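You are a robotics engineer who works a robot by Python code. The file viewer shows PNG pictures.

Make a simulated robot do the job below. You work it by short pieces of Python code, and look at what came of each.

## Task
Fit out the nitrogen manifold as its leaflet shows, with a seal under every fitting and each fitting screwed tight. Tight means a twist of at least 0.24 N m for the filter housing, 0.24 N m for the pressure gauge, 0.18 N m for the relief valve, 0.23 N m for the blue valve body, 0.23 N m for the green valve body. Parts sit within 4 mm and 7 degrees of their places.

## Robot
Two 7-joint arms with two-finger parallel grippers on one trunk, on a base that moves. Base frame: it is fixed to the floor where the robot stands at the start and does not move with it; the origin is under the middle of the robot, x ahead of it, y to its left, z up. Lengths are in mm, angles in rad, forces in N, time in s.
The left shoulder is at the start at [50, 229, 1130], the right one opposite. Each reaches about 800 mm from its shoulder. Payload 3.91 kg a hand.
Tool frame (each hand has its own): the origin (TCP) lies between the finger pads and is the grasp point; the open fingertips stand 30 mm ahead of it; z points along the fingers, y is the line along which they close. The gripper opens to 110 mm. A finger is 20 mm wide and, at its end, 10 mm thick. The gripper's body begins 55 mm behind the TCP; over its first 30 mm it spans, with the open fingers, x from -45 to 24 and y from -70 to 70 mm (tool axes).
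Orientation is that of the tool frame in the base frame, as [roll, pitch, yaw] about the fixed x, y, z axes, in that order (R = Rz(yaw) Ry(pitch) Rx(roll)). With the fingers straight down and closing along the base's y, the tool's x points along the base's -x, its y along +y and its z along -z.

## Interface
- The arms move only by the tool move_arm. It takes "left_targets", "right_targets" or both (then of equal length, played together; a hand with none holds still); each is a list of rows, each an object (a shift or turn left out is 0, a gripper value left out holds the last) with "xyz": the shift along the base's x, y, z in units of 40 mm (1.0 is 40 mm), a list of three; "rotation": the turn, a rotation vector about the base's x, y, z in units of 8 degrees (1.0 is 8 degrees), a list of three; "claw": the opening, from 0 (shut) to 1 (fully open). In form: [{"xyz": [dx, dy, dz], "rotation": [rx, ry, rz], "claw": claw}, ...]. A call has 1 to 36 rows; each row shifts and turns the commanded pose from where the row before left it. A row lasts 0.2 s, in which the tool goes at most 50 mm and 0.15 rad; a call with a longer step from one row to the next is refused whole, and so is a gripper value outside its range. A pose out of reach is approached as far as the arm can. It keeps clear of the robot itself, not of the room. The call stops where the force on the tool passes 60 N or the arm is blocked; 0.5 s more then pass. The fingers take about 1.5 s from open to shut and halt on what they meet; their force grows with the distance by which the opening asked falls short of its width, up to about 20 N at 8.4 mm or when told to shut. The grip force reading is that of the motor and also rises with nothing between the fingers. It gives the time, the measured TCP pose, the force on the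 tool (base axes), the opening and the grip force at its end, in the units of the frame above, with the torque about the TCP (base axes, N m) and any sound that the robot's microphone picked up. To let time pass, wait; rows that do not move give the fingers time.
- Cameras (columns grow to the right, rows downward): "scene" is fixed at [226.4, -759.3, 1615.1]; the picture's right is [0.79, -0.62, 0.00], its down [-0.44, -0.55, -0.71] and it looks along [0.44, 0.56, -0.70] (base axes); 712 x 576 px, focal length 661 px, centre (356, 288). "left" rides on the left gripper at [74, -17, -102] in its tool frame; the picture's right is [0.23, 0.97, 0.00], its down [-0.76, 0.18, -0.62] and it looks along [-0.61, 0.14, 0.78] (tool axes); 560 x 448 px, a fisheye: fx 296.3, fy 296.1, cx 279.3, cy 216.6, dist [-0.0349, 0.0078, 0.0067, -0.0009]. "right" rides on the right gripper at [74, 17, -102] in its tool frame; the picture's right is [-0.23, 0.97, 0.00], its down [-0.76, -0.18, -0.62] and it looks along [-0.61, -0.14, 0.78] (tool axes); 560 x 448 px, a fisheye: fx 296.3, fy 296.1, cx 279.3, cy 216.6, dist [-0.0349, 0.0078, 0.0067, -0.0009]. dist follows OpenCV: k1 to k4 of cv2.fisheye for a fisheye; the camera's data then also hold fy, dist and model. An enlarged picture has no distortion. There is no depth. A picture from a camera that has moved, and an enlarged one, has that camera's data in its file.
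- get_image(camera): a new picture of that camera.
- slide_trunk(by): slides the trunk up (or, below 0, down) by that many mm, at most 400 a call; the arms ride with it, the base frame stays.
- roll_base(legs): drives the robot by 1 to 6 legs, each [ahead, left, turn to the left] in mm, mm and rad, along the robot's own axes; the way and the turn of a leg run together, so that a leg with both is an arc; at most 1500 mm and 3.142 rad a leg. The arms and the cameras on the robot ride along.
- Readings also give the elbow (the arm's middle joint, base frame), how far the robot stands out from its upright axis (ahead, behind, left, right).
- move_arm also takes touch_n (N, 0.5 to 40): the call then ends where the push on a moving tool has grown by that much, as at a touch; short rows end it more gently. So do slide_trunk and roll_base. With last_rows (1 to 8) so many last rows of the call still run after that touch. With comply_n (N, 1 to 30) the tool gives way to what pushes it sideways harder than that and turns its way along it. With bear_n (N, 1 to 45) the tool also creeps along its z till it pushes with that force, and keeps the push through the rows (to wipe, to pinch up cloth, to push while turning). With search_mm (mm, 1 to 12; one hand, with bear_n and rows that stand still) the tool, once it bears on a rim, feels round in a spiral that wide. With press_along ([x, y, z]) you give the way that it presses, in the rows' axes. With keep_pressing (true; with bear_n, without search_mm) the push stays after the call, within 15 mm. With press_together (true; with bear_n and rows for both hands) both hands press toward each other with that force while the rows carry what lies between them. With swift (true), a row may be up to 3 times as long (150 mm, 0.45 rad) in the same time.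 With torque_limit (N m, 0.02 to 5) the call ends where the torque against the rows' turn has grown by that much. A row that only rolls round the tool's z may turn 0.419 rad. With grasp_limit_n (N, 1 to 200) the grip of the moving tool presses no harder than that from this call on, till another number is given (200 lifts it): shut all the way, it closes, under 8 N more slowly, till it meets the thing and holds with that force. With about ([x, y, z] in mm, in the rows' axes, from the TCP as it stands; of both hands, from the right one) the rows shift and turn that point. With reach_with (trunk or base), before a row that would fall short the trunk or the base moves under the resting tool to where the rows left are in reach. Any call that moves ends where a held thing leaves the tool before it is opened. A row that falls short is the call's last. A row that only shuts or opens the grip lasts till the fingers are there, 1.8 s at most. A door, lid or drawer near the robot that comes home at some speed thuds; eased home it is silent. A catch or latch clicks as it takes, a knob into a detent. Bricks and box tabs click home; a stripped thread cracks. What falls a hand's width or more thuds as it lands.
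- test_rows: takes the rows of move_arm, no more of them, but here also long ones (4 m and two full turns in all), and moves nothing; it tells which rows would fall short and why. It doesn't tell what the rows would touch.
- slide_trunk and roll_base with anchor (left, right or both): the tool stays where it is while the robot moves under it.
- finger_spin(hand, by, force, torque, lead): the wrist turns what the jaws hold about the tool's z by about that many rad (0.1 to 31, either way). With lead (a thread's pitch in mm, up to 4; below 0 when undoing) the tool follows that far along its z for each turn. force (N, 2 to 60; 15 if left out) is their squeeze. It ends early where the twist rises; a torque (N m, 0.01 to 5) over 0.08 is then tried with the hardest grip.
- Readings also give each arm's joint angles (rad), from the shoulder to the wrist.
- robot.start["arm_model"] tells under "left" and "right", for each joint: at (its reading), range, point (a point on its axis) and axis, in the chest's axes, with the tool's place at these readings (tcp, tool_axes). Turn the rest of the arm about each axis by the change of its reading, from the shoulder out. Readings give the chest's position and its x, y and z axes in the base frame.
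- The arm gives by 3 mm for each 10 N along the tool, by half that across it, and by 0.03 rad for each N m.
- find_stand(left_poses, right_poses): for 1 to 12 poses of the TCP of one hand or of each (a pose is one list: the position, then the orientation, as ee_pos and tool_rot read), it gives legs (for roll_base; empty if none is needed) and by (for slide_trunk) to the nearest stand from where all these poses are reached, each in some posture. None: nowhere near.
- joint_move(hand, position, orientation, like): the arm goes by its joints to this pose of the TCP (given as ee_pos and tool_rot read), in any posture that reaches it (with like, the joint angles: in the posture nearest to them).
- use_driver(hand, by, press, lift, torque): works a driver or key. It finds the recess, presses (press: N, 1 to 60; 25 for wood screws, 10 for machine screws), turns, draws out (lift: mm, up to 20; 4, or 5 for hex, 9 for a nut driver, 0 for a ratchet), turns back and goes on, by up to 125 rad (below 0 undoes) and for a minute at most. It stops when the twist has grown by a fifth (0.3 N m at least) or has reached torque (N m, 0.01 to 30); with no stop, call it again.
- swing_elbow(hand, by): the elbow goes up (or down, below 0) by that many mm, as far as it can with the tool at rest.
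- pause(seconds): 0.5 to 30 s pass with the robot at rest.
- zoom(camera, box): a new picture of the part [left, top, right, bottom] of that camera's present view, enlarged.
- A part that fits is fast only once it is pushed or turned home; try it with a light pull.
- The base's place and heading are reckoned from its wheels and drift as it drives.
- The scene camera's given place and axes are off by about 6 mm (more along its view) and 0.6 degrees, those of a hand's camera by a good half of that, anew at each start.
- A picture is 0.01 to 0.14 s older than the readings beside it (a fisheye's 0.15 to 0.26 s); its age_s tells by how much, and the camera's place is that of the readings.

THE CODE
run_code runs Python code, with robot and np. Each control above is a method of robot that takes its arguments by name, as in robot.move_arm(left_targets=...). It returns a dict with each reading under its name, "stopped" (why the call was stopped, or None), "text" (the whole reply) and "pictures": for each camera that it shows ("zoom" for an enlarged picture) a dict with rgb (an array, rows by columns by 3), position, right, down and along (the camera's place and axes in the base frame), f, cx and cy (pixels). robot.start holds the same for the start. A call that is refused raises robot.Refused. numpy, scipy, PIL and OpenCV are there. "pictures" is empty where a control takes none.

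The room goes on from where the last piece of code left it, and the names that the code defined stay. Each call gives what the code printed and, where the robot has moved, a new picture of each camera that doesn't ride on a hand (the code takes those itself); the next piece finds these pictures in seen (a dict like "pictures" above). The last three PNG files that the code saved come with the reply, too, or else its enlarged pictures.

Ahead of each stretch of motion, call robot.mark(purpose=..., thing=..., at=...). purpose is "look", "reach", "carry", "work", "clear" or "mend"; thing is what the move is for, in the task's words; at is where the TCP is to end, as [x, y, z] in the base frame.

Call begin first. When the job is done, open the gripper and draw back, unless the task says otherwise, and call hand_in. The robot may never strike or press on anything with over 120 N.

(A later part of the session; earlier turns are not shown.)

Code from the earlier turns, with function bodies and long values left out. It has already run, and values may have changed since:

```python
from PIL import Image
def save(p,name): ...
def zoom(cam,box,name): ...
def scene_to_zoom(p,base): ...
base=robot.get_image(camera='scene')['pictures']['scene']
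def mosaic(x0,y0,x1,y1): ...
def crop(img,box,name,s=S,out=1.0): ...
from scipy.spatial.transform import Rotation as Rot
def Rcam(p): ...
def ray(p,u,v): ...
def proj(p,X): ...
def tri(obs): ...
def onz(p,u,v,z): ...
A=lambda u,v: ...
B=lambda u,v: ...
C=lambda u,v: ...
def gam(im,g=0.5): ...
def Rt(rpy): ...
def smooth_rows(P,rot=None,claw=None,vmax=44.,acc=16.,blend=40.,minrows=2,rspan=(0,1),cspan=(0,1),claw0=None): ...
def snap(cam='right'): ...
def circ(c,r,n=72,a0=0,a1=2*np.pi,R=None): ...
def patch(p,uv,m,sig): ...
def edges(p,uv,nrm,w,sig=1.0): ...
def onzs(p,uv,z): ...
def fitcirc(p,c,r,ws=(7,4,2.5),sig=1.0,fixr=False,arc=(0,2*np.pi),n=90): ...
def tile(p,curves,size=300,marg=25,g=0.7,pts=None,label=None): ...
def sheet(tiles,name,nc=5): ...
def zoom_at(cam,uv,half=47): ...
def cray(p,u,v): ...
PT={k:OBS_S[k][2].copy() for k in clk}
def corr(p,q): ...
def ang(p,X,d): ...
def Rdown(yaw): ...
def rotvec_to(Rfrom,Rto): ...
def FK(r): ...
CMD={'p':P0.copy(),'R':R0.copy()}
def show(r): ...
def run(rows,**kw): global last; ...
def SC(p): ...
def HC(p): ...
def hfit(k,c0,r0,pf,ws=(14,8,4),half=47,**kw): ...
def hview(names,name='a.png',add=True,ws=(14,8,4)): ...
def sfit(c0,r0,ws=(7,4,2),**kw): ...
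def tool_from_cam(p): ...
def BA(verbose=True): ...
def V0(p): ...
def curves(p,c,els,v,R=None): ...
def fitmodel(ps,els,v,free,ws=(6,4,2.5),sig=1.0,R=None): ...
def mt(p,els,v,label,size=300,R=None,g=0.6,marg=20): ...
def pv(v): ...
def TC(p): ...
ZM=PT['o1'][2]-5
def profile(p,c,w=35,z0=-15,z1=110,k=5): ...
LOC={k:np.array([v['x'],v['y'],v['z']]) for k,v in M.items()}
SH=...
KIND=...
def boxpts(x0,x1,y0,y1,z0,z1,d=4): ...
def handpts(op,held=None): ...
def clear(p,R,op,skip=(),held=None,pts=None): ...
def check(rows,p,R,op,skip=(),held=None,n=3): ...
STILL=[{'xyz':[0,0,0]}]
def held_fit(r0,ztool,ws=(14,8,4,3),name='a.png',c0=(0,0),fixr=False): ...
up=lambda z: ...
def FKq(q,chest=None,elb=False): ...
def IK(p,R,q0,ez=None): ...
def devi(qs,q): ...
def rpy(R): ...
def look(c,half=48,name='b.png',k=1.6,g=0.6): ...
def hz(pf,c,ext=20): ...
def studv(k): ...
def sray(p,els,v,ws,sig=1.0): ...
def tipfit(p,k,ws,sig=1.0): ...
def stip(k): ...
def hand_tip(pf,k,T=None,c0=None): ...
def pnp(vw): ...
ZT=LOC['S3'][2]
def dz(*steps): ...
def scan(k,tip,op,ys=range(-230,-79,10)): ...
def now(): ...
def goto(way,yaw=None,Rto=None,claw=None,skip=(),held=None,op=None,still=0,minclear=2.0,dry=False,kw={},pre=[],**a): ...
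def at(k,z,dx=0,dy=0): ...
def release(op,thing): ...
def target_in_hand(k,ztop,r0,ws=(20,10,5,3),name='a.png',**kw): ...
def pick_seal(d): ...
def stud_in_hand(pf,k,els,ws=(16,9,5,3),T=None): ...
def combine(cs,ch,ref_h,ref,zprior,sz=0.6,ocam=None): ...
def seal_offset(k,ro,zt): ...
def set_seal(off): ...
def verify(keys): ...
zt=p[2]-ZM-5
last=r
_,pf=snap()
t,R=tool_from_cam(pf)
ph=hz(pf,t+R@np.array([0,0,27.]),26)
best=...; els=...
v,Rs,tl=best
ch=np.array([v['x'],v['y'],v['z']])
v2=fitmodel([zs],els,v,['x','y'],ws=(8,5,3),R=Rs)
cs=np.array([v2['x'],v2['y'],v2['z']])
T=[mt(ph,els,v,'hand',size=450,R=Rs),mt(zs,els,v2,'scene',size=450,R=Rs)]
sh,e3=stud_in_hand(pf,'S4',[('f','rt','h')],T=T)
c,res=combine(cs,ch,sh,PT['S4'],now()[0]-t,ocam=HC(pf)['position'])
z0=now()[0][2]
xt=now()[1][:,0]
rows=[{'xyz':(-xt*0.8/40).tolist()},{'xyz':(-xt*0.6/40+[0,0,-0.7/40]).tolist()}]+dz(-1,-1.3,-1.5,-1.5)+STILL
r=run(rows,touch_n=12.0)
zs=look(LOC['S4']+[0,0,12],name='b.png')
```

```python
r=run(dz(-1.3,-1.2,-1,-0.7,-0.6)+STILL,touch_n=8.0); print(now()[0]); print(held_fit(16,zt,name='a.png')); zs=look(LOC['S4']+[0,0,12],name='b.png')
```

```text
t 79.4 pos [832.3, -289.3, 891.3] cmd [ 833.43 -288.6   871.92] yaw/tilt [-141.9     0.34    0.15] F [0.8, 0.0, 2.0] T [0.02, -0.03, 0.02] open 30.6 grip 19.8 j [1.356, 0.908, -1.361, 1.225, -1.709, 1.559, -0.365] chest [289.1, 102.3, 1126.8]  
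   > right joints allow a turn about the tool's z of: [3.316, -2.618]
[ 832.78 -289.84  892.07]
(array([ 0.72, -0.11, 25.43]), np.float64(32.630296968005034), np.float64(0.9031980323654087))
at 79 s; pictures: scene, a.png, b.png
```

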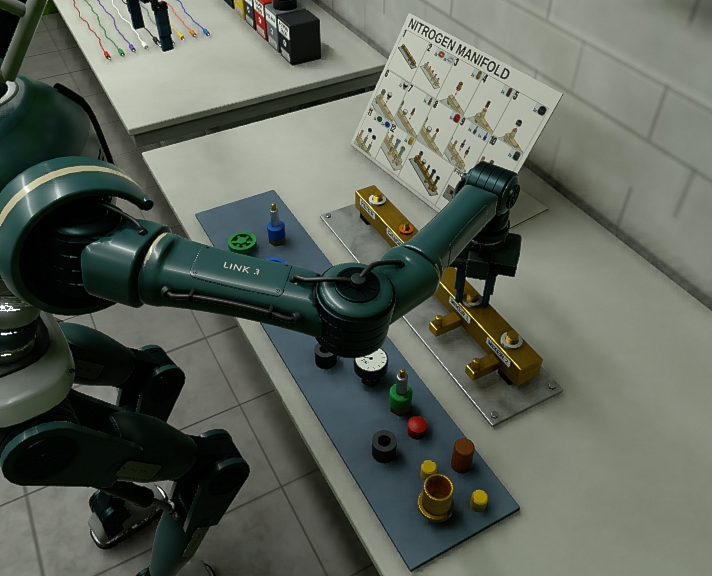

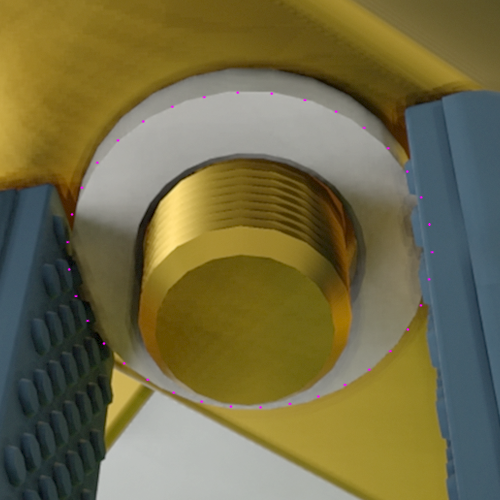

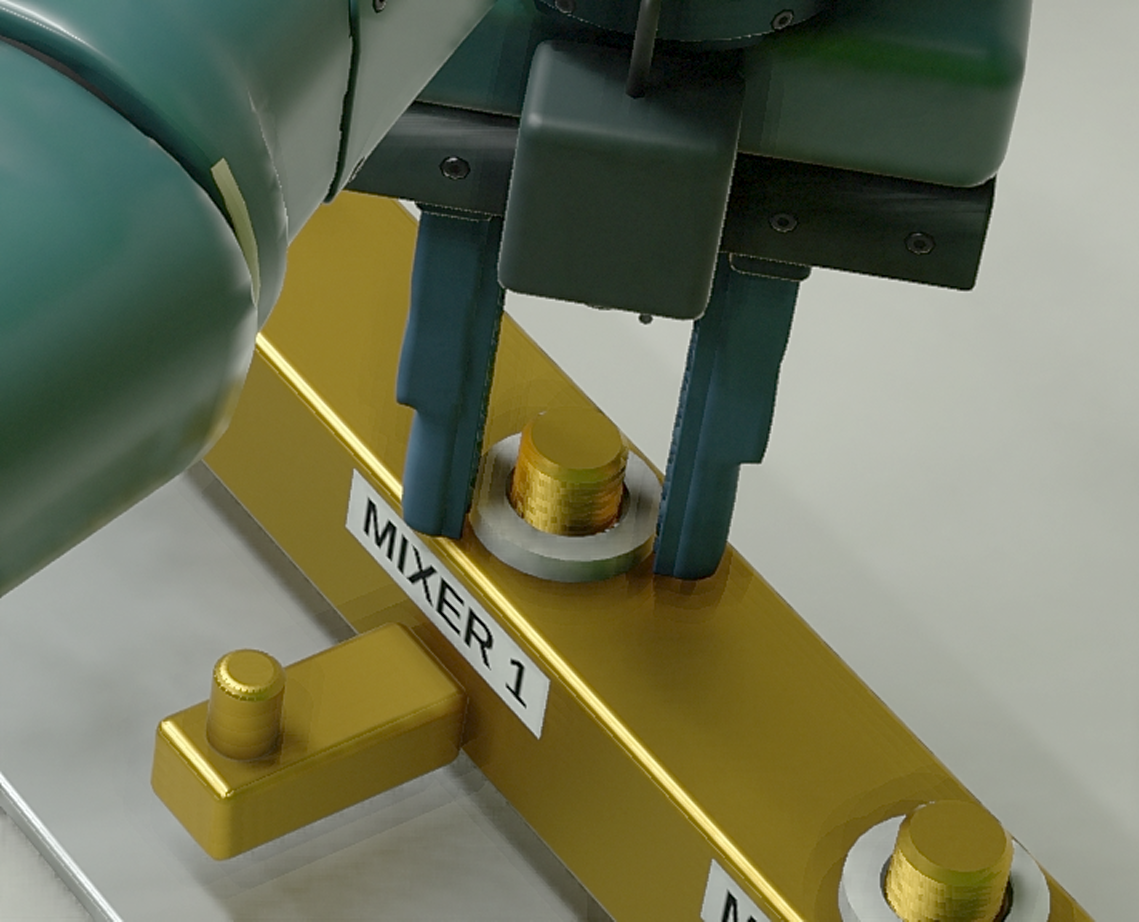

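```python
LOC['w1']=LOC['S4'].copy()
TAIL=(8,6,4,2,0)
def goto(way,yaw=None,Rto=None,claw=None,skip=(),held=None,op=None,still=0,minclear=2.0,dry=False,kw={},pre=[],tail=TAIL,**a):
    p,R=now(); CMD['p']=p.copy(); CMD['R']=R.copy()
    Rto=Rto if Rto is not None else (Rdown(yaw) if yaw is not None else R)
    way=[np.array(w(p) if callable(w) else w,float) for w in way]; way[-1][2]+=sum(tail)
    rows,X=smooth_rows([p]+way,rot=rotvec_to(R,Rto),claw=claw,**a); rows+=dz(*[-t for t in tail])
    op=op if op is not None else (claw*110 if claw is not None else last['right_opening'])
    cl=check(rows,p,R,op,skip,held); txt=robot.test_rows(right_targets=rows)['text']
    print(len(rows),'rows',cl,txt if 'every row' not in txt else '')
    if dry: return rows
    if (cl and min(cl.values())<minclear) or 'every row' not in txt: raise RuntimeError('not run')
    return run(list(pre)+rows+STILL*still,**kw)
verify(['hous','el','y1','y2','s2','red']); scan('hous',26,52)
release(44,'white seal')
robot.mark(purpose='reach',thing='filter housing',at=at('hous',ZM+56))
r=goto([up(960),at('hous',960),at('hous',ZM+63+30+2)],yaw=-160,claw=52/110,skip=('w1','bar'),blend=[40,40],cspan=(0.2,1))
_,pf=snap(); Image.fromarray(gam(hz(pf,LOC['hous']+[0,0,45],50)['rgb'],0.7)).save('a.png')
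```

```text
match {'hous': 0.99, 'el': 0.99, 'y1': 0.98, 'y2': 0.97, 's2': 0.99, 'red': 0.99}
hous [(-230, 5), (-220, 5), (-210, 6), (-200, 5), (-190, 5), (-180, 9), (-170, 15), (-160, 18), (-150, 13), (-140, 10), (-130, 10), (-120, 11), (-110, 10), (-100, 10), (-90, 13), (-80, 17)]
t 80.1 pos [832.1, -289.8, 891.2] cmd [ 833.43 -288.6   871.92] yaw/tilt [-141.9     0.23    0.15] F [2.1, -0.3, 3.6] T [0.03, 0.05, -0.01] open 44.1 grip 0.0 j [1.356, 0.909, -1.361, 1.225, -1.71, 1.559, -0.365] chest [289.1, 102.3, 1126.8]  
   > right joints allow a turn about the tool's z of: [3.316, -2.618]
17 rows {'hous': 7.9, 'S4': 16.2, 'O1': 26.7, 'y2': 45.8, 'y1': 47.0} 
t 83.6 pos [566.6, -498.2, 903.9] cmd [ 566.47 -500.33  902.58] yaw/tilt [-159.77   -0.23    0.15] F [-0.1, 0.7, -0.2] T [-0.01, 0.0, -0.02] open 52.4 grip 0.0 j [1.272, 1.834, -1.456, 1.677, -1.517, 1.391, -0.515] chest [289.7, 104.0, 1125.0]  
   > right joints allow a turn about the tool's z of: [3.491, -2.443]
at 84 s; pictures: scene, a.png
```

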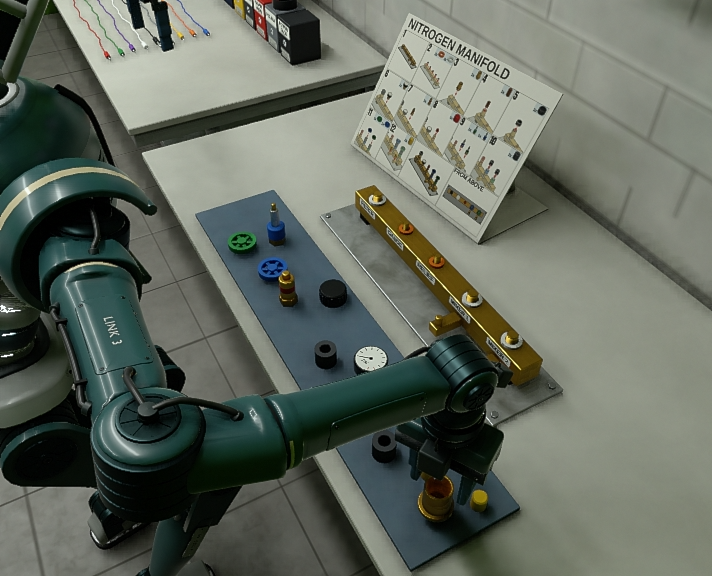

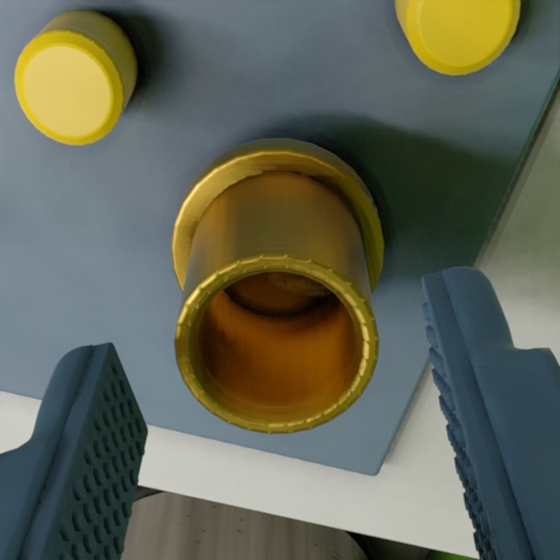

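```python
def part_in_hand(k,els,v0,free=('x','y','z'),ws=(14,8,4,3),ext=40,name='a.png',zc=None):
    _,pf=snap(); t,R=tool_from_cam(pf); c=LOC[k]
    p=hz(pf,c+[0,0,SH[KIND[k]][-1][2]*0.6 if zc is None else zc],ext); v={**v0,'x':c[0],'y':c[1],'z':c[2]}
    v=fitmodel([p],els,v,['x','y'],ws=ws[:2],sig=1.5); c1=np.array([v['x'],v['y'],v['z']])
    v=fitmodel([p],els,v,list(free),ws=ws[1:],sig=1.5); c2=np.array([v['x'],v['y'],v['z']])
    print(k,'fixed z',c1-c,'free',c2-c,pv({a:v[a] for a in list(free[3:])+['err']}),'| rel tool',c2-t,'by reading',c-now()[0])
    if name: Image.fromarray(mt(p,els,v,k,size=600,marg=50,g=0.7)).save(name)
    return c2-t,v
HOUS=[('s','r',30,'h-2'),('b','r','h-0.8',1.4),('n','r','hf'),('n','rf','hg',1.0)]
HV=dict(r=18.2,h=63.1,hf=21.7,rf=22.8,hg=15)
d,v=part_in_hand('hous',HOUS,HV,free=('x','y','r','h','hf','rf','hg') if False else ('x','y','z','hf','rf','hg'))
els=[('n','ri','zf',0.8)]
p=hz(snap()[1],LOC['hous']+[0,0,40],40)
for ri in (14.0,14.5,15): print(pv(fitmodel([p],[('b','ri','zf',0.7)],{**v,'ri':ri,'zf':23},['zf'],ws=(20,8,4))))
print(pv(fitmodel([p],[('n','ri','h-1',1.2)],{**v,'ri':14.7},['ri'],ws=(8,4))))
```

```text
hous fixed z [-0.58  0.61  0.  ] free [0.37 0.75 1.36] {'hf': 23.25, 'rf': 22.48, 'hg': 15.33, 'err': 0.5} | rel tool [  0.32   0.06 -94.64] by reading [ -0.21  -1.67 -95.85]
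{'r': 18.2, 'h': 63.1, 'hf': 23.25, 'rf': 22.48, 'hg': 15.33, 'x': 566.84, 'y': -499.58, 'z': 808.94, 'err': 0.31, 'ri': 14.0, 'zf': 23.64}
{'r': 18.2, 'h': 63.1, 'hf': 23.25, 'rf': 22.48, 'hg': 15.33, 'x': 566.84, 'y': -499.58, 'z': 808.94, 'err': 0.47, 'ri': 14.5, 'zf': 22.65}
{'r': 18.2, 'h': 63.1, 'hf': 23.25, 'rf': 22.48, 'hg': 15.33, 'x': 566.84, 'y': -499.58, 'z': 808.94, 'err': 1.32, 'ri': 15.0, 'zf': 22.71}
{'r': 18.2, 'h': 63.1, 'hf': 23.25, 'rf': 22.48, 'hg': 15.33, 'x': 566.84, 'y': -499.58, 'z': 808.94, 'err': 0.95, 'ri': 14.89}
at 84 s; pictures: a.png
```

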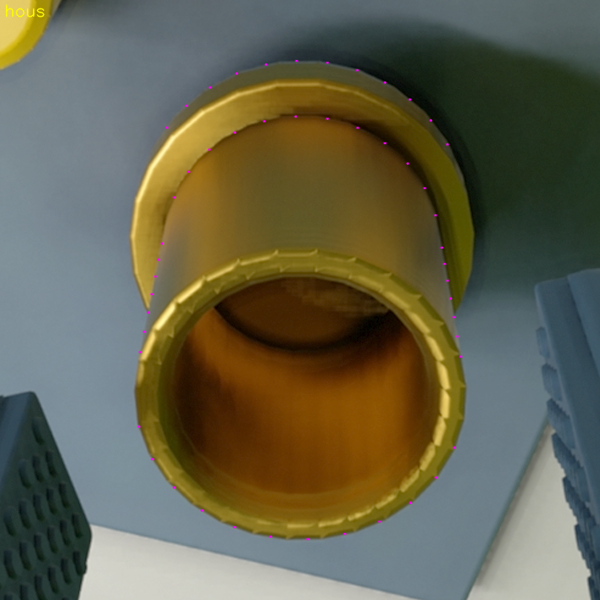

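```python
def down_and_grip(dxy,zt,gain=0.8,**kw):
    p,R=now(); h=p[2]-zt; rv=rotvec_to(R,Rdown(Rot.from_matrix(R@np.diag([-1.,1,-1])).as_euler('ZYX',degrees=True)[0]))
    n=max(2,int(np.ceil(np.sqrt(h)*0.8))); w=np.sin(np.pi*(np.arange(n)+0.6)/(n+0.2)); w/=w.sum()
    rows=[{'xyz':[gain*dxy[0]/80*(i<2),gain*dxy[1]/80*(i<2),-h*w[i]/40],'rotation':(rv/np.radians(8)/2*(i<2)).tolist()} for i in range(n)]+STILL+[{'claw':0.0}]
    CMD['p']=p.copy(); return run(rows,**kw)
def held_part(els,v0,zb,free=('x','y'),ws=(14,8,4,3),ext=35,zc=40,name='a.png',c0=(0,0)):
    """fit the held part in the tool frame; zb: its base along the tool's z"""
    _,pf=snap(); F=np.diag([-1.,1,-1])
    def TF(p):
        q=TC(p); return {**q,'position':F@q['position'],'right':F@q['right'],'down':F@q['down'],'along':F@q['along']}
    c=F@np.array([c0[0],c0[1],zb]); uv=proj(TF(pf),c+[0,0,zc])[0]; ex=np.abs(proj(TF(pf),circ(c+[0,0,zc],ext,12))-uv).max()
    p=TF(zoom_at('right',uv,max(47,int(ex)))); v={**v0,'x':c[0],'y':c[1],'z':c[2]}
    v=fitmodel([p],els,v,list(free),ws=ws,sig=1.5)
    if name: Image.fromarray(mt(p,els,v,'held',size=600,marg=70,g=0.7)).save(name)
    return F@np.array([v['x'],v['y'],v['z']]),round(v['err'],2)
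r=down_and_grip([0,0],ZM+56.5); p,R=now(); zb=p[2]-ZM; print(p,zb)
HV=dict(r=18.1,h=63.3,hf=23,rf=22.6,hg=15.3)
HH=[('n','r','h-0.9',0.9),('b','r','h-0.8',0.9),('n','r','hf',0.9),('n','rf','hg',0.8)]
print(held_part(HH,HV,zb,name=None)); print(held_part(HH,HV,zb,free=('x','y','z')))
```

```text
t 85.8 pos [565.5, -499.8, 861.9] cmd [ 566.68 -498.66  864.08] yaw/tilt [-159.83    0.23   -0.03] F [-0.2, 0.7, 0.7] T [-0.02, 0.01, -0.04] open 36.1 grip 20.1 j [1.223, 1.806, -1.539, 1.648, -1.51, 1.255, -0.525] chest [289.7, 104.1, 1125.0]  
   > right joints allow a turn about the tool's z of: [3.491, -2.443]
[ 566.12 -500.2   862.22] 54.63735940609331
(array([ 0.28,  0.45, 54.64]), 0.97)
(array([ 0.36,  0.44, 54.52]), 0.88)
at 86 s; pictures: scene, a.png
```

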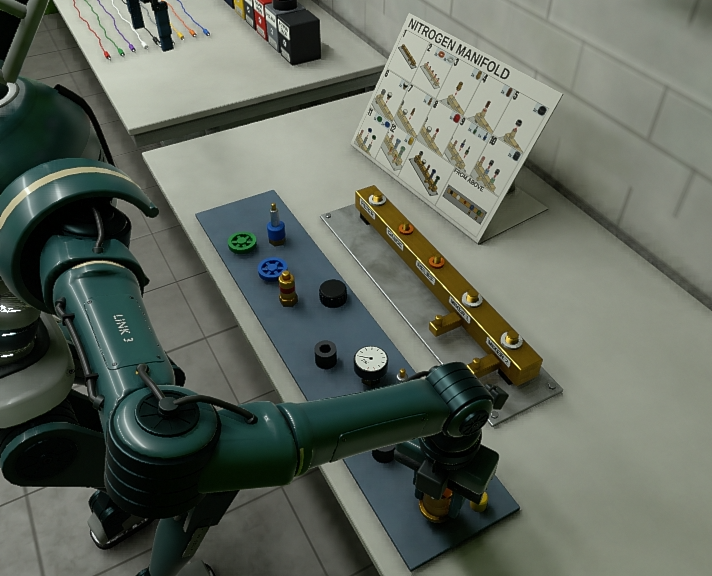

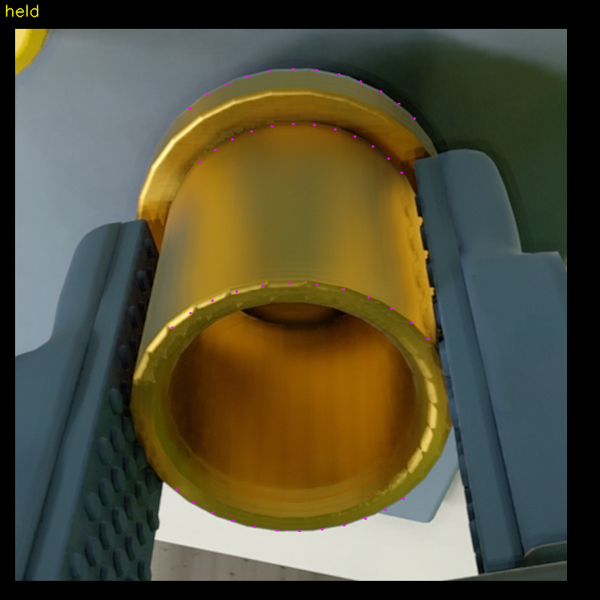

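```python
robot.mark(purpose='carry',thing='filter housing to the FILTER stud',at=at('S1',ZT+17+zb))
r=goto([up(985),at('S1',985),at('S1',ZT+17.2+5+zb)],yaw=-145,skip=('hous',),held=(23,zb),blend=[50,30])
def fitting_offset(k,zb,hs,sels,v0,rseal,sealarc=0.9):
    _,pf=snap(); T=[]; t,R=tool_from_cam(pf); p,_=now(); ch=t+R@np.array([hs[0],hs[1],zb])
    ps=SC(zoom_at('scene',proj(SC(base),ch+[0,0,15])[0],48)); v=fitmodel([ps],sels,{**v0,'x':ch[0],'y':ch[1],'z':ch[2]},['x','y'],ws=(8,5,3,2)); cs=np.array([v['x'],v['y'],v['z']]); T.append(mt(ps,sels,v,'scene',size=550,marg=70))
    ph=hz(pf,LOC[k]+[0,0,12],30); els=[('n',rseal,5,sealarc),('n',rseal,0,sealarc)]
    u=fitmodel([ph],els,dict(x=SEAL[k][0],y=SEAL[k][1],z=ZT),['x','y'],ws=(12,7,4,3),sig=1.5); sh=np.array([u['x'],u['y'],ZT+3]); T.append(mt(ph,els,u,'hand',size=550,marg=110))
    c,res=combine(cs if v['err']<0.7 else None,ch,sh,np.r_[SEAL[k][:2],ZT+3],p-t,ocam=HC(pf)['position'])
    print('scene',(cs-LOC[k])[:2],round(v['err'],2),'| hand',(ch-sh+np.r_[SEAL[k][:2],0]-LOC[k])[:2],round(u['err'],2),'| reading',(p+R@np.array([hs[0],hs[1],zb])-LOC[k]),'| best',c-LOC[k],res)
    sheet(T,'a.png',2); return c-LOC[k]
SEAL={}
for k,ro in [('S5',16),('S4',16),('S3',13)]:
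    c,r_,e,d,pc=sfit(LOC[k]+[0,0,5],ro,arc=(np.radians(100),np.radians(340))); print(k,c-LOC[k],2*r_,e); SEAL[k]=c if e<0.4 else LOC[k]
SEAL['S1']=LOC['S1'].copy(); SEAL['S2']=LOC['S2'].copy()
HS=[('s','r',26,'h-8'),('n','r','hf',0.9),('n','rf','hg',1.2)]
off=fitting_offset('S1',zb,(0.3,0.2),[('n','r','hf',0.8),('n','rf','hg',1.3),('s','rf',16,21)],HV,16)
```

```text
24 rows {'S1': 5.6, 'w2': 17.2, 'y1': 18.9, 'y2': 22.0, 'bar': 22.2} 
t 90.7 pos [882.5, 6.7, 939.9] cmd [882.34   7.   939.4 ] yaw/tilt [-145.34   -0.23    0.21] F [0.1, 0.1, -2.9] T [-0.01, 0.01, -0.01] open 36.1 grip 20.2 j [1.466, 0.211, -1.354, 0.951, -1.77, 1.672, 0.11] chest [288.9, 103.7, 1132.8]  
   > right joints allow a turn about the tool's z of: [2.967, -2.967]
S5 [-0.09 -0.4   5.  ] 32.13146740367799 0.12335632301086018
S4 [-0.74 -1.13  5.  ] 32.12358431103411 0.1396355939265575
S3 [-1.18 -0.31  5.  ] 25.962345800079138 0.09935305554379563
scene [-0.32 -1.02] 0.44 | hand [ 0.55 -0.32] 0.53 | reading [ 0.23 -0.26 22.75] | best [ 0.23 -0.42 22.19] [ 0.19  0.06 -0.28 -0.04 -0.   -0.15 -0.94]
at 91 s; pictures: scene, a.png
```

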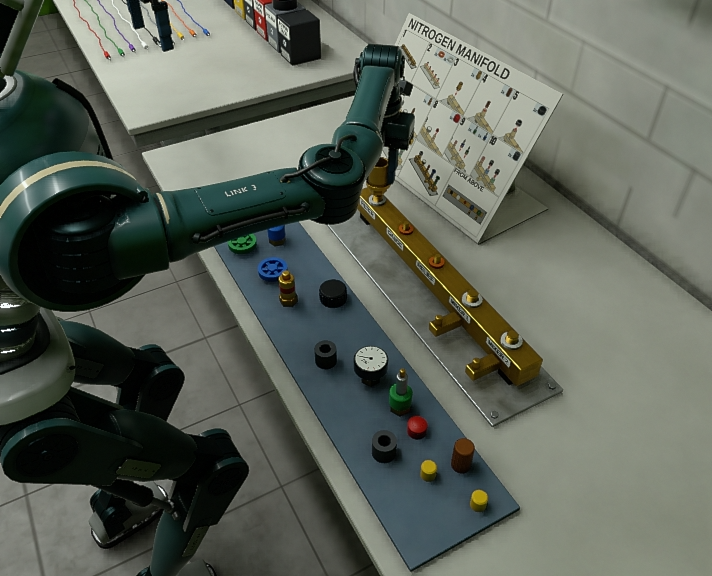

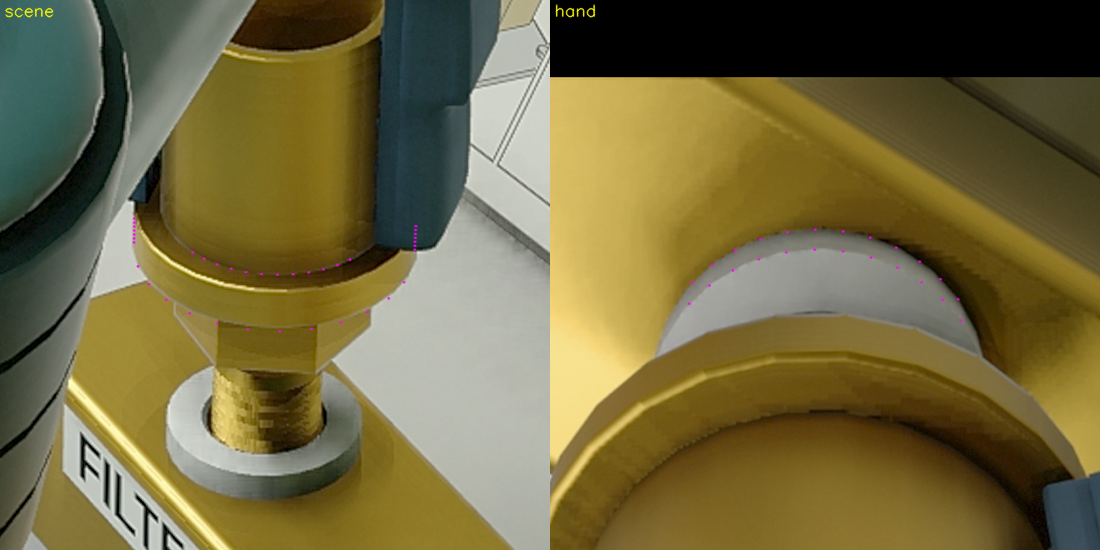

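```python
def level_rv():
    p,R=now(); return rotvec_to(R,Rdown(Rot.from_matrix(R@np.diag([-1.,1,-1])).as_euler('ZYX',degrees=True)[0])),p,R
def set_fitting(off,zb,depth,touch=5.0,gain=0.7):
    rv,p,R=level_rv(); rv*=0.7; dxy=-gain*off[:2]-np.cross(rv,R@np.array([0,0,zb]))[:2]
    n=int(np.ceil((depth-3.5)/1.6))
    rows=[{'xyz':[dxy[0]/40,dxy[1]/40,-1.5/40],'rotation':(rv/np.radians(8)).tolist()}]+dz(-2)+dz(*[-(depth-3.5)/n]*n)+STILL
    r=run(rows,touch_n=touch); p2=now()[0]; print('went down',p[2]-p2[2],'base above manifold',off[2]-(p[2]-p2[2]),p2); return r
r=set_fitting(off,zb,18); zs=look(LOC['S1']+[0,0,25],name='a.png')
```

```text
t 93.8 pos [882.5, 8.5, 925.7] cmd [882.1    7.17 921.4 ] yaw/tilt [-145.34   -0.34    0.09] F [-0.5, 0.3, -1.6] T [0.04, 0.1, -0.02] open 36.0 grip 20.7 j [1.443, 0.209, -1.365, 0.949, -1.777, 1.648, 0.108] chest [288.9, 103.8, 1132.8] STOP stopped in row 13 (right hand): the force on the tool changed by as much as was asked; the commanded pose now lies on the row's line, as far along as the tool got
   > right joints allow a turn about the tool's z of: [2.967, -2.967]
   > stopped in row 13 (right hand): the force on the tool changed by as much as was asked; the commanded pose now lies on the row's line, as far along as the tool got
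went down 14.850383520341893 base above manifold 7.338351846893374 [881.97   7.93 925.11]
at 94 s; pictures: scene, a.png
```

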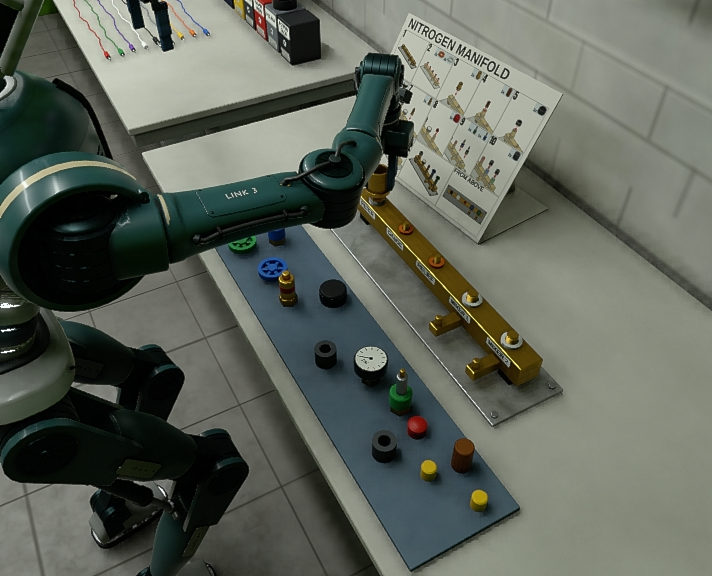

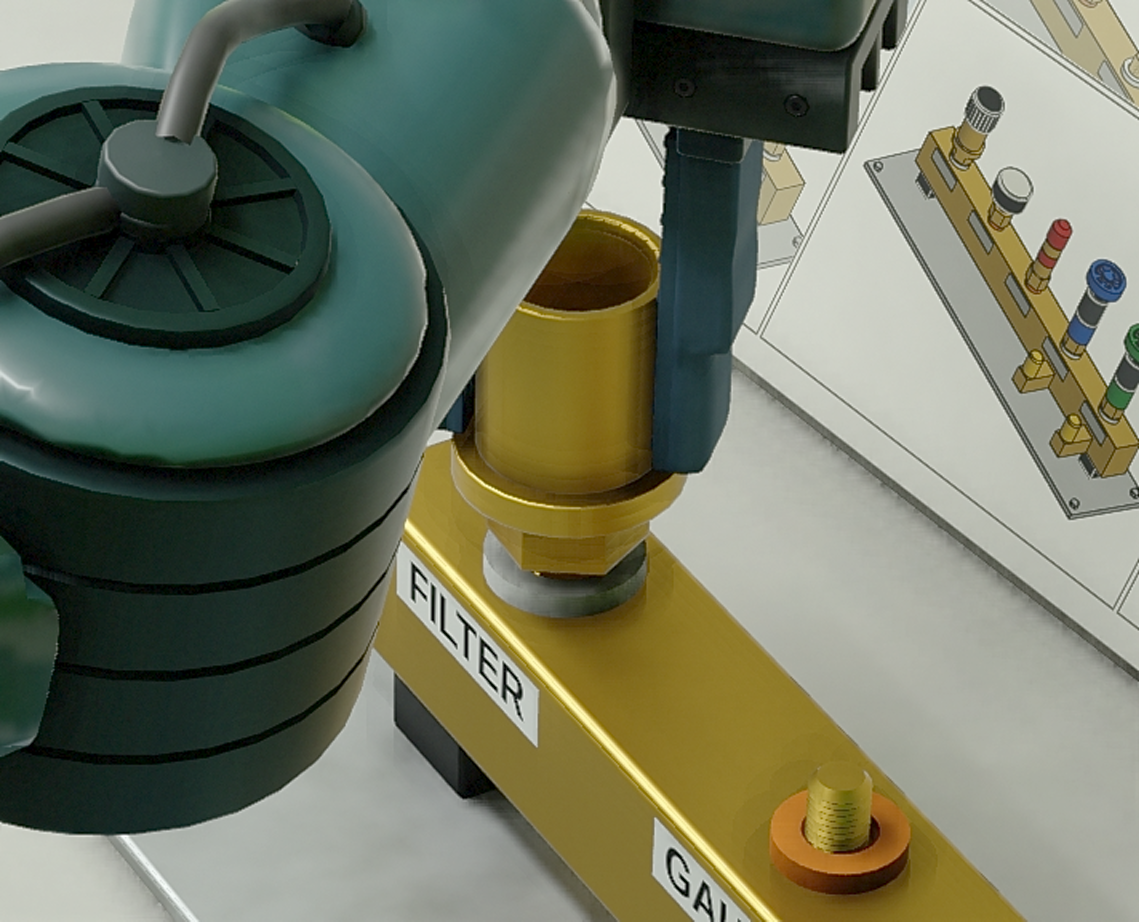

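```python
robot.mark(purpose='work',thing='screw the filter housing tight',at=at('S1',ZT+5+zb))
r=robot.finger_spin(hand='right',by=19,torque=0.32,lead=1.5); last=r; show(r); print(now()[0])
zs=look(LOC['S1']+[0,0,25],name='a.png')
```

```text
t 152.2 pos [882.2, 8.3, 921.9] cmd [882.1    7.17 921.4 ] yaw/tilt [64.26 -0.8  -0.03] F [-0.1, -0.7, 0.5] T [0.0, -0.04, -0.05] open 54.7 grip 0.0 j [1.461, 0.229, -1.422, 0.969, -1.723, 1.599, 2.744] chest [288.7, 103.8, 1132.8]  
   > fingers rolled: 18.326
   > strokes: 7
[881.62   8.05 922.26]
at 152 s; pictures: scene, a.png
```

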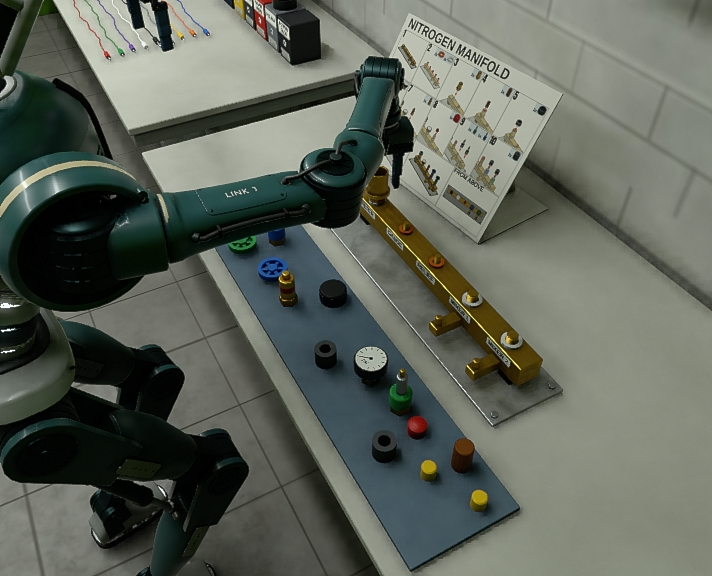

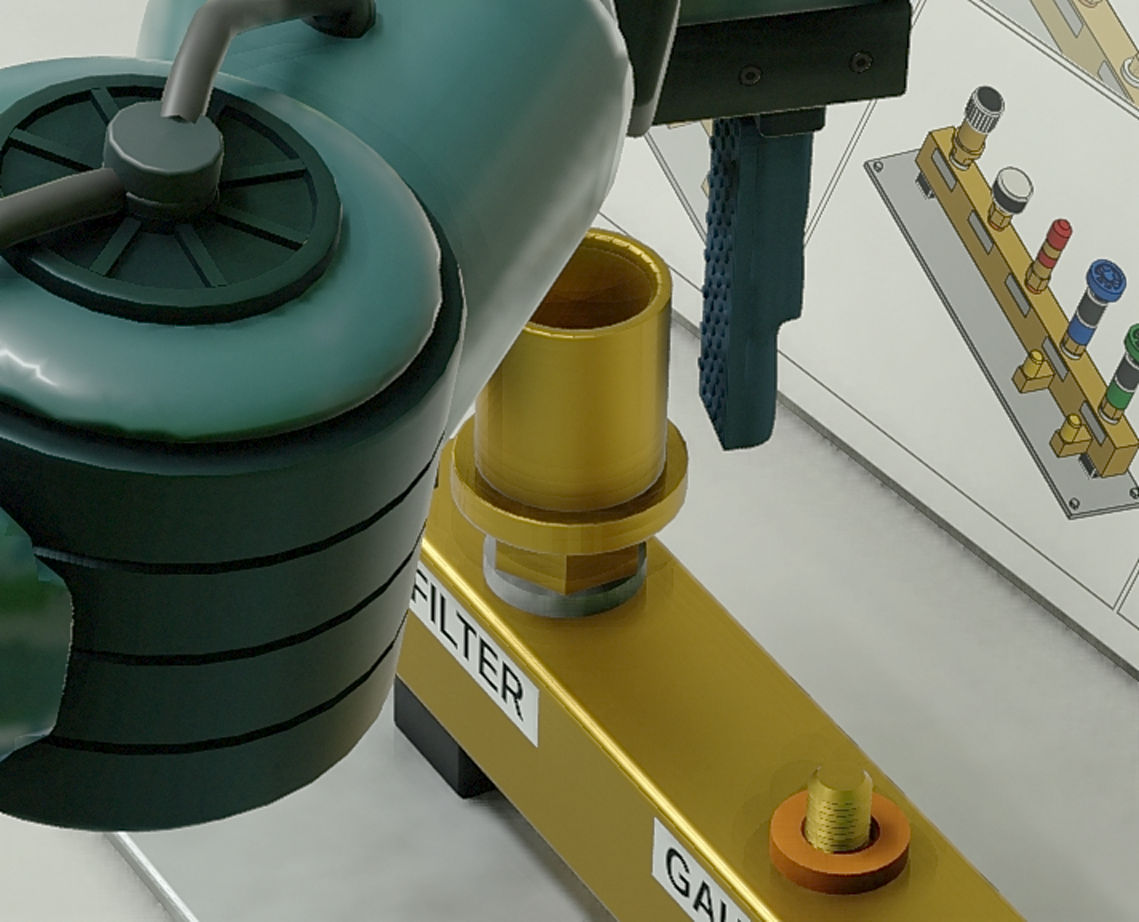

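```python
print(r['text'])
els=[('n','r','hf',0.8),('n','rf','hg',1.3),('s','rf',16,21),('s','r',26,'h-8',1)]
print(pv(fitmodel([zs],els,{**HV,'x':LOC['S1'][0],'y':LOC['S1'][1],'z':ZT+4.5},['z'],ws=(8,5,3))),ZT)
r=robot.finger_spin(hand='right',by=6,torque=0.32,lead=1.5); last=r; show(r); print(now()[0])
zs=look(LOC['S1']+[0,0,25],name='a.png')
print(pv(fitmodel([zs],els,{**HV,'x':LOC['S1'][0],'y':LOC['S1'][1],'z':ZT+4.5},['z'],ws=(8,5,3))),ZT)
```

```text
t: 152.2
left_ee_pos: [670.2, 413.2, 1121.2]
left_tool_rot: [3.141, -0.001, 3.138]
left_wrist_force: [-0.3, -0.3, 0.2]
left_mean force: [0.01, -0.17, -0.07]
left_torque: [-0.01, 0.01, 0.05]
left_opening: 110.1
left_gripper_force: 0.1
left_joint angles: [1.965, 1.152, -1.45, 1.916, -1.237, 1.96, -2.3]
left_elbow: [474.5, 607.3, 1192.0]
right_ee_pos: [882.2, 8.3, 921.9]
right_tool_rot: [-3.141, 0.014, -2.02]
right_wrist_force: [-0.1, -0.7, 0.5]
right_mean force: [0.26, 0.1, -0.15]
right_torque: [0.0, -0.04, -0.05]
right_opening: 54.7
right_gripper_force: 0.0
right_joint angles: [1.461, 0.229, -1.422, 0.969, -1.723, 1.599, 2.744]
right_elbow: [646.1, -177.4, 1098.9]
trunk travel left (down, up): [-353.0, 150.0]
robot x, y, heading: [288.3, 102.8, -0.006]
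stands out: [653.0, 295.0, 568.0, 348.0]
chest position: [288.7, 103.8, 1132.8]
chest axes: [[1.0, -0.0044, 0.0], [0.0044, 1.0, 0.0], [0.0, 0.0, 1.0]]
fingers rolled: 18.326
strokes: 7
{'r': 18.1, 'h': 63.3, 'hf': 23.0, 'rf': 22.6, 'hg': 15.3, 'x': 882.34, 'y': 7.0, 'z': 865.3, 'err': 1.0} 862.5658443379402
t 173.3 pos [882.1, 8.2, 922.4] cmd [882.1    7.17 921.4 ] yaw/tilt [-92.39   0.17  -0.02] F [-0.5, 0.2, 0.5] T [0.01, -0.04, -0.01] open 54.7 grip 0.0 j [1.506, 0.225, -1.515, 0.958, -1.644, 1.566, -0.803] chest [288.7, 103.8, 1132.8] STOP the twist at the wrist rose to the torque asked for
   > fingers rolled: 0.471
   > strokes: 2
   > stopped: the twist at the wrist rose to the torque asked for
[881.54   7.56 922.37]
{'r': 18.1, 'h': 63.3, 'hf': 23.0, 'rf': 22.6, 'hg': 15.3, 'x': 882.34, 'y': 7.0, 'z': 865.32, 'err': 1.05} 862.5658443379402
at 173 s; pictures: scene, a.png
```

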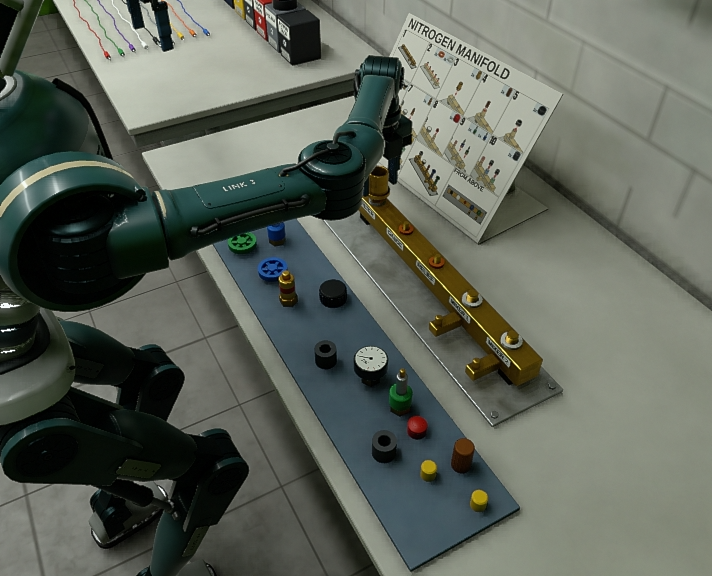

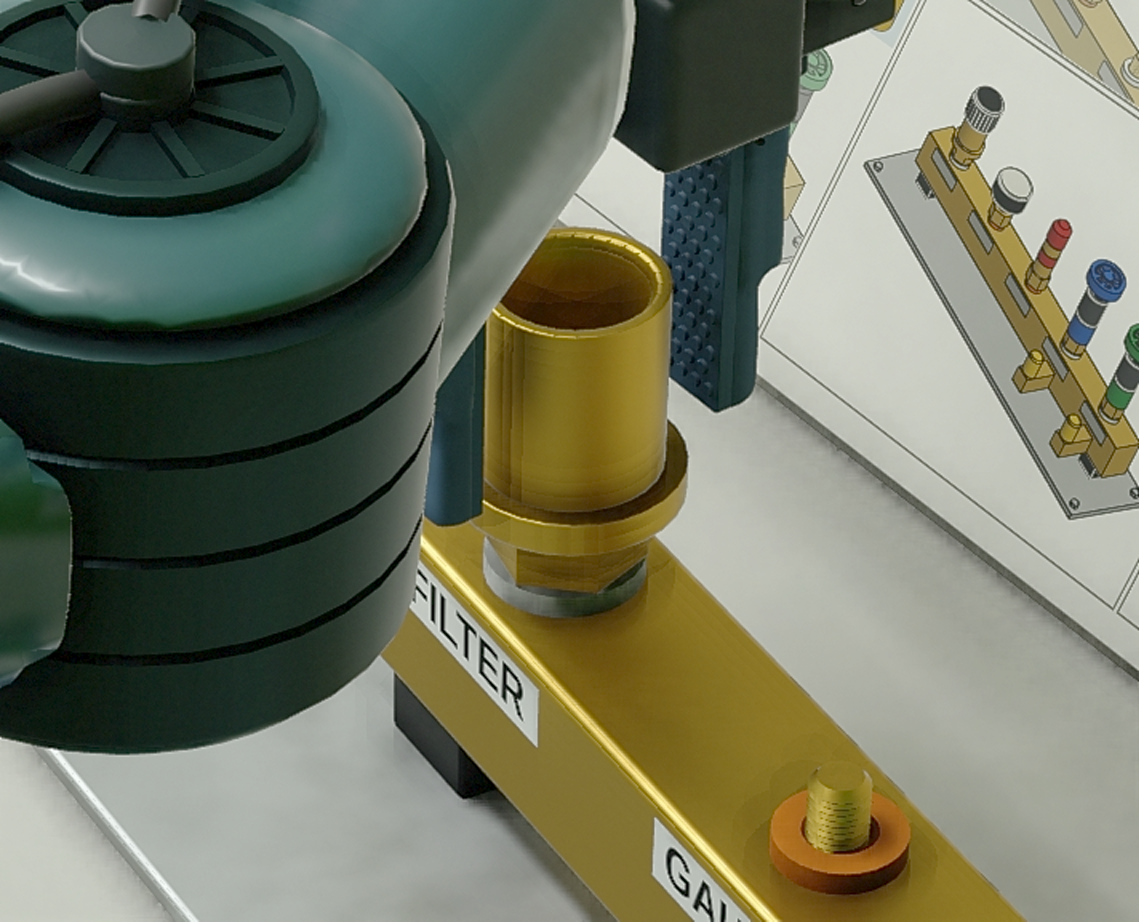

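```python
LOC['hous']=LOC['S1']+[0,0,4.0]
verify(['el','y1','y2','s2','red','gv','cap']); scan('el',41,41)
robot.mark(purpose='reach',thing='filter element',at=at('el',ZM+71))
r=goto([up(990),at('el',965),at('el',ZM+48+30+5)],yaw=-150,claw=41/110,op=45,skip=('bar',),blend=[30,40],cspan=(0.25,1),rspan=(0.15,1))
EL=[('s','r',3,'h-3'),('n','r-0.4',0.4,1.0),('b','r-0.5','h-0.8',1.3)]; EV=dict(r=13.6,h=48)
d,v=part_in_hand('el',EL,EV,ext=30)
```

```text
match {'el': 0.99, 'y1': 0.92, 'y2': 0.99, 's2': 0.99, 'red': 0.99, 'gv': 0.98, 'cap': 0.98}
el [(-230, 25), (-220, 24), (-210, 25), (-200, 25), (-190, 25), (-180, 24), (-170, 26), (-160, 24), (-150, 21), (-140, 19), (-130, 18), (-120, 18), (-110, 19), (-100, 18), (-90, 18), (-80, 19)]
22 rows {'hous': 3.3, 'el': 10.2, 'S1': 20.2, 'w2': 28.5, 'y1': 31.8} 
t 177.8 pos [638.5, -473.2, 890.9] cmd [ 639.98 -472.97  890.58] yaw/tilt [-149.81    0.      0.26] F [-0.6, -0.5, 0.8] T [-0.04, 0.01, 0.0] open 40.6 grip 0.0 j [1.309, 1.606, -1.484, 1.555, -1.56, 1.395, -0.583] chest [288.7, 103.8, 1132.8]  
   > right joints allow a turn about the tool's z of: [3.491, -2.269]
el fixed z [0.24 0.04 0.  ] free [-0.84 -0.06 -1.76] {'err': 0.41} | rel tool [ -1.25   2.23 -84.69] by reading [  0.51   0.92 -83.01]
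at 178 s; pictures: scene, a.png
```

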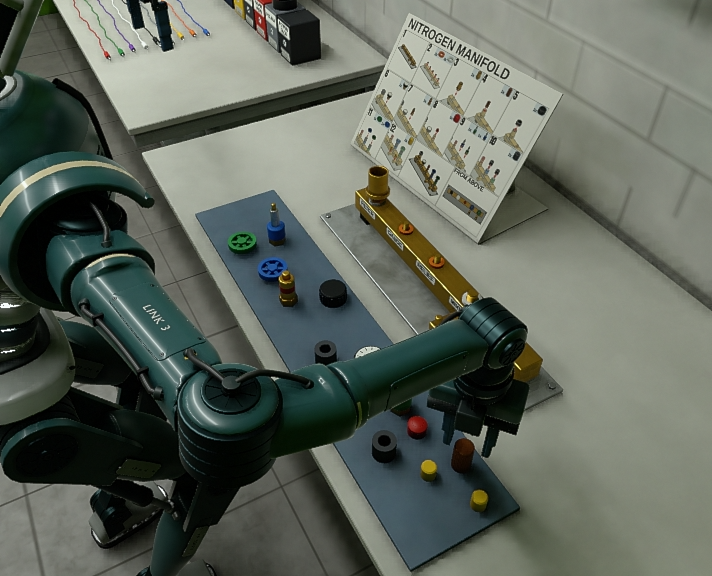

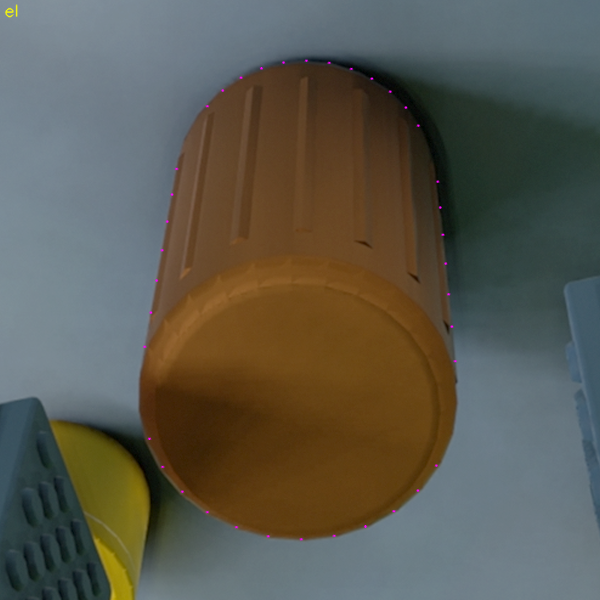

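```python
r=down_and_grip([-0.3,2.1],ZM+70); p,R=now(); zb=p[2]-ZM; print(p,zb)
EV=dict(r=13.45,h=48); EH=[('n','r-0.4',0.4,0.9),('b','r-0.5','h-0.8',0.8),('s','r',3,30)]
hs,e=held_part(EH,EV,zb,zc=25,name='b.png'); print(hs,e)
assert 23<last['right_opening']<28
ZH=LOC['hous'][2]+63
robot.mark(purpose='carry',thing='filter element into the housing',at=at('S1',LOC['hous'][2]+23+zb))
r=goto([up(1010),at('S1',1040),at('S1',ZH+6+zb)],yaw=-145,skip=('el',),held=(14,zb),blend=[60,20])
_,pf=snap(); t,R=tool_from_cam(pf); ch=t+R@hs; print(ch-LOC['hous'],now()[0]+R@hs-LOC['hous'])
zs=look(LOC['hous']+[0,0,65],name='a.png'); ph=hz(pf,LOC['hous']+[0,0,63],35); Image.fromarray(gam(ph['rgb'],0.7)).save('c.png')
```

```text
t 179.5 pos [639.3, -472.3, 878.3] cmd [ 639.23 -472.21  877.58] yaw/tilt [-149.86   -0.11   -0.15] F [0.0, -0.2, 1.0] T [-0.04, -0.01, -0.02] open 25.5 grip 19.5 j [1.286, 1.597, -1.499, 1.548, -1.559, 1.36, -0.581] chest [288.7, 103.8, 1132.8]  
   > right joints allow a turn about the tool's z of: [3.491, -2.269]
[ 639.63 -472.79  877.99] 70.41477513913344
[-0.59  0.04 70.41] 0.7
23 rows {'hous': 6.0, 'y1': 23.2, 'y2': 35.9, 'red': 43.4, 'S1': 55.8} 
t 184.3 pos [883.1, 8.9, 1006.2] cmd [ 882.34    7.   1005.98] yaw/tilt [-145.16    0.23    0.32] F [-0.3, 0.1, -0.8] T [0.03, 0.0, -0.02] open 25.5 grip 19.7 j [1.614, 0.208, -1.429, 0.93, -1.632, 1.712, 0.108] chest [288.8, 104.4, 1137.8]  
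   > right joints allow a turn about the tool's z of: [2.793, -2.967]
[ 0.3  -0.81 69.48] [ 0.52  0.56 69.36]
at 184 s; pictures: scene, b.png, a.png, c.png
```

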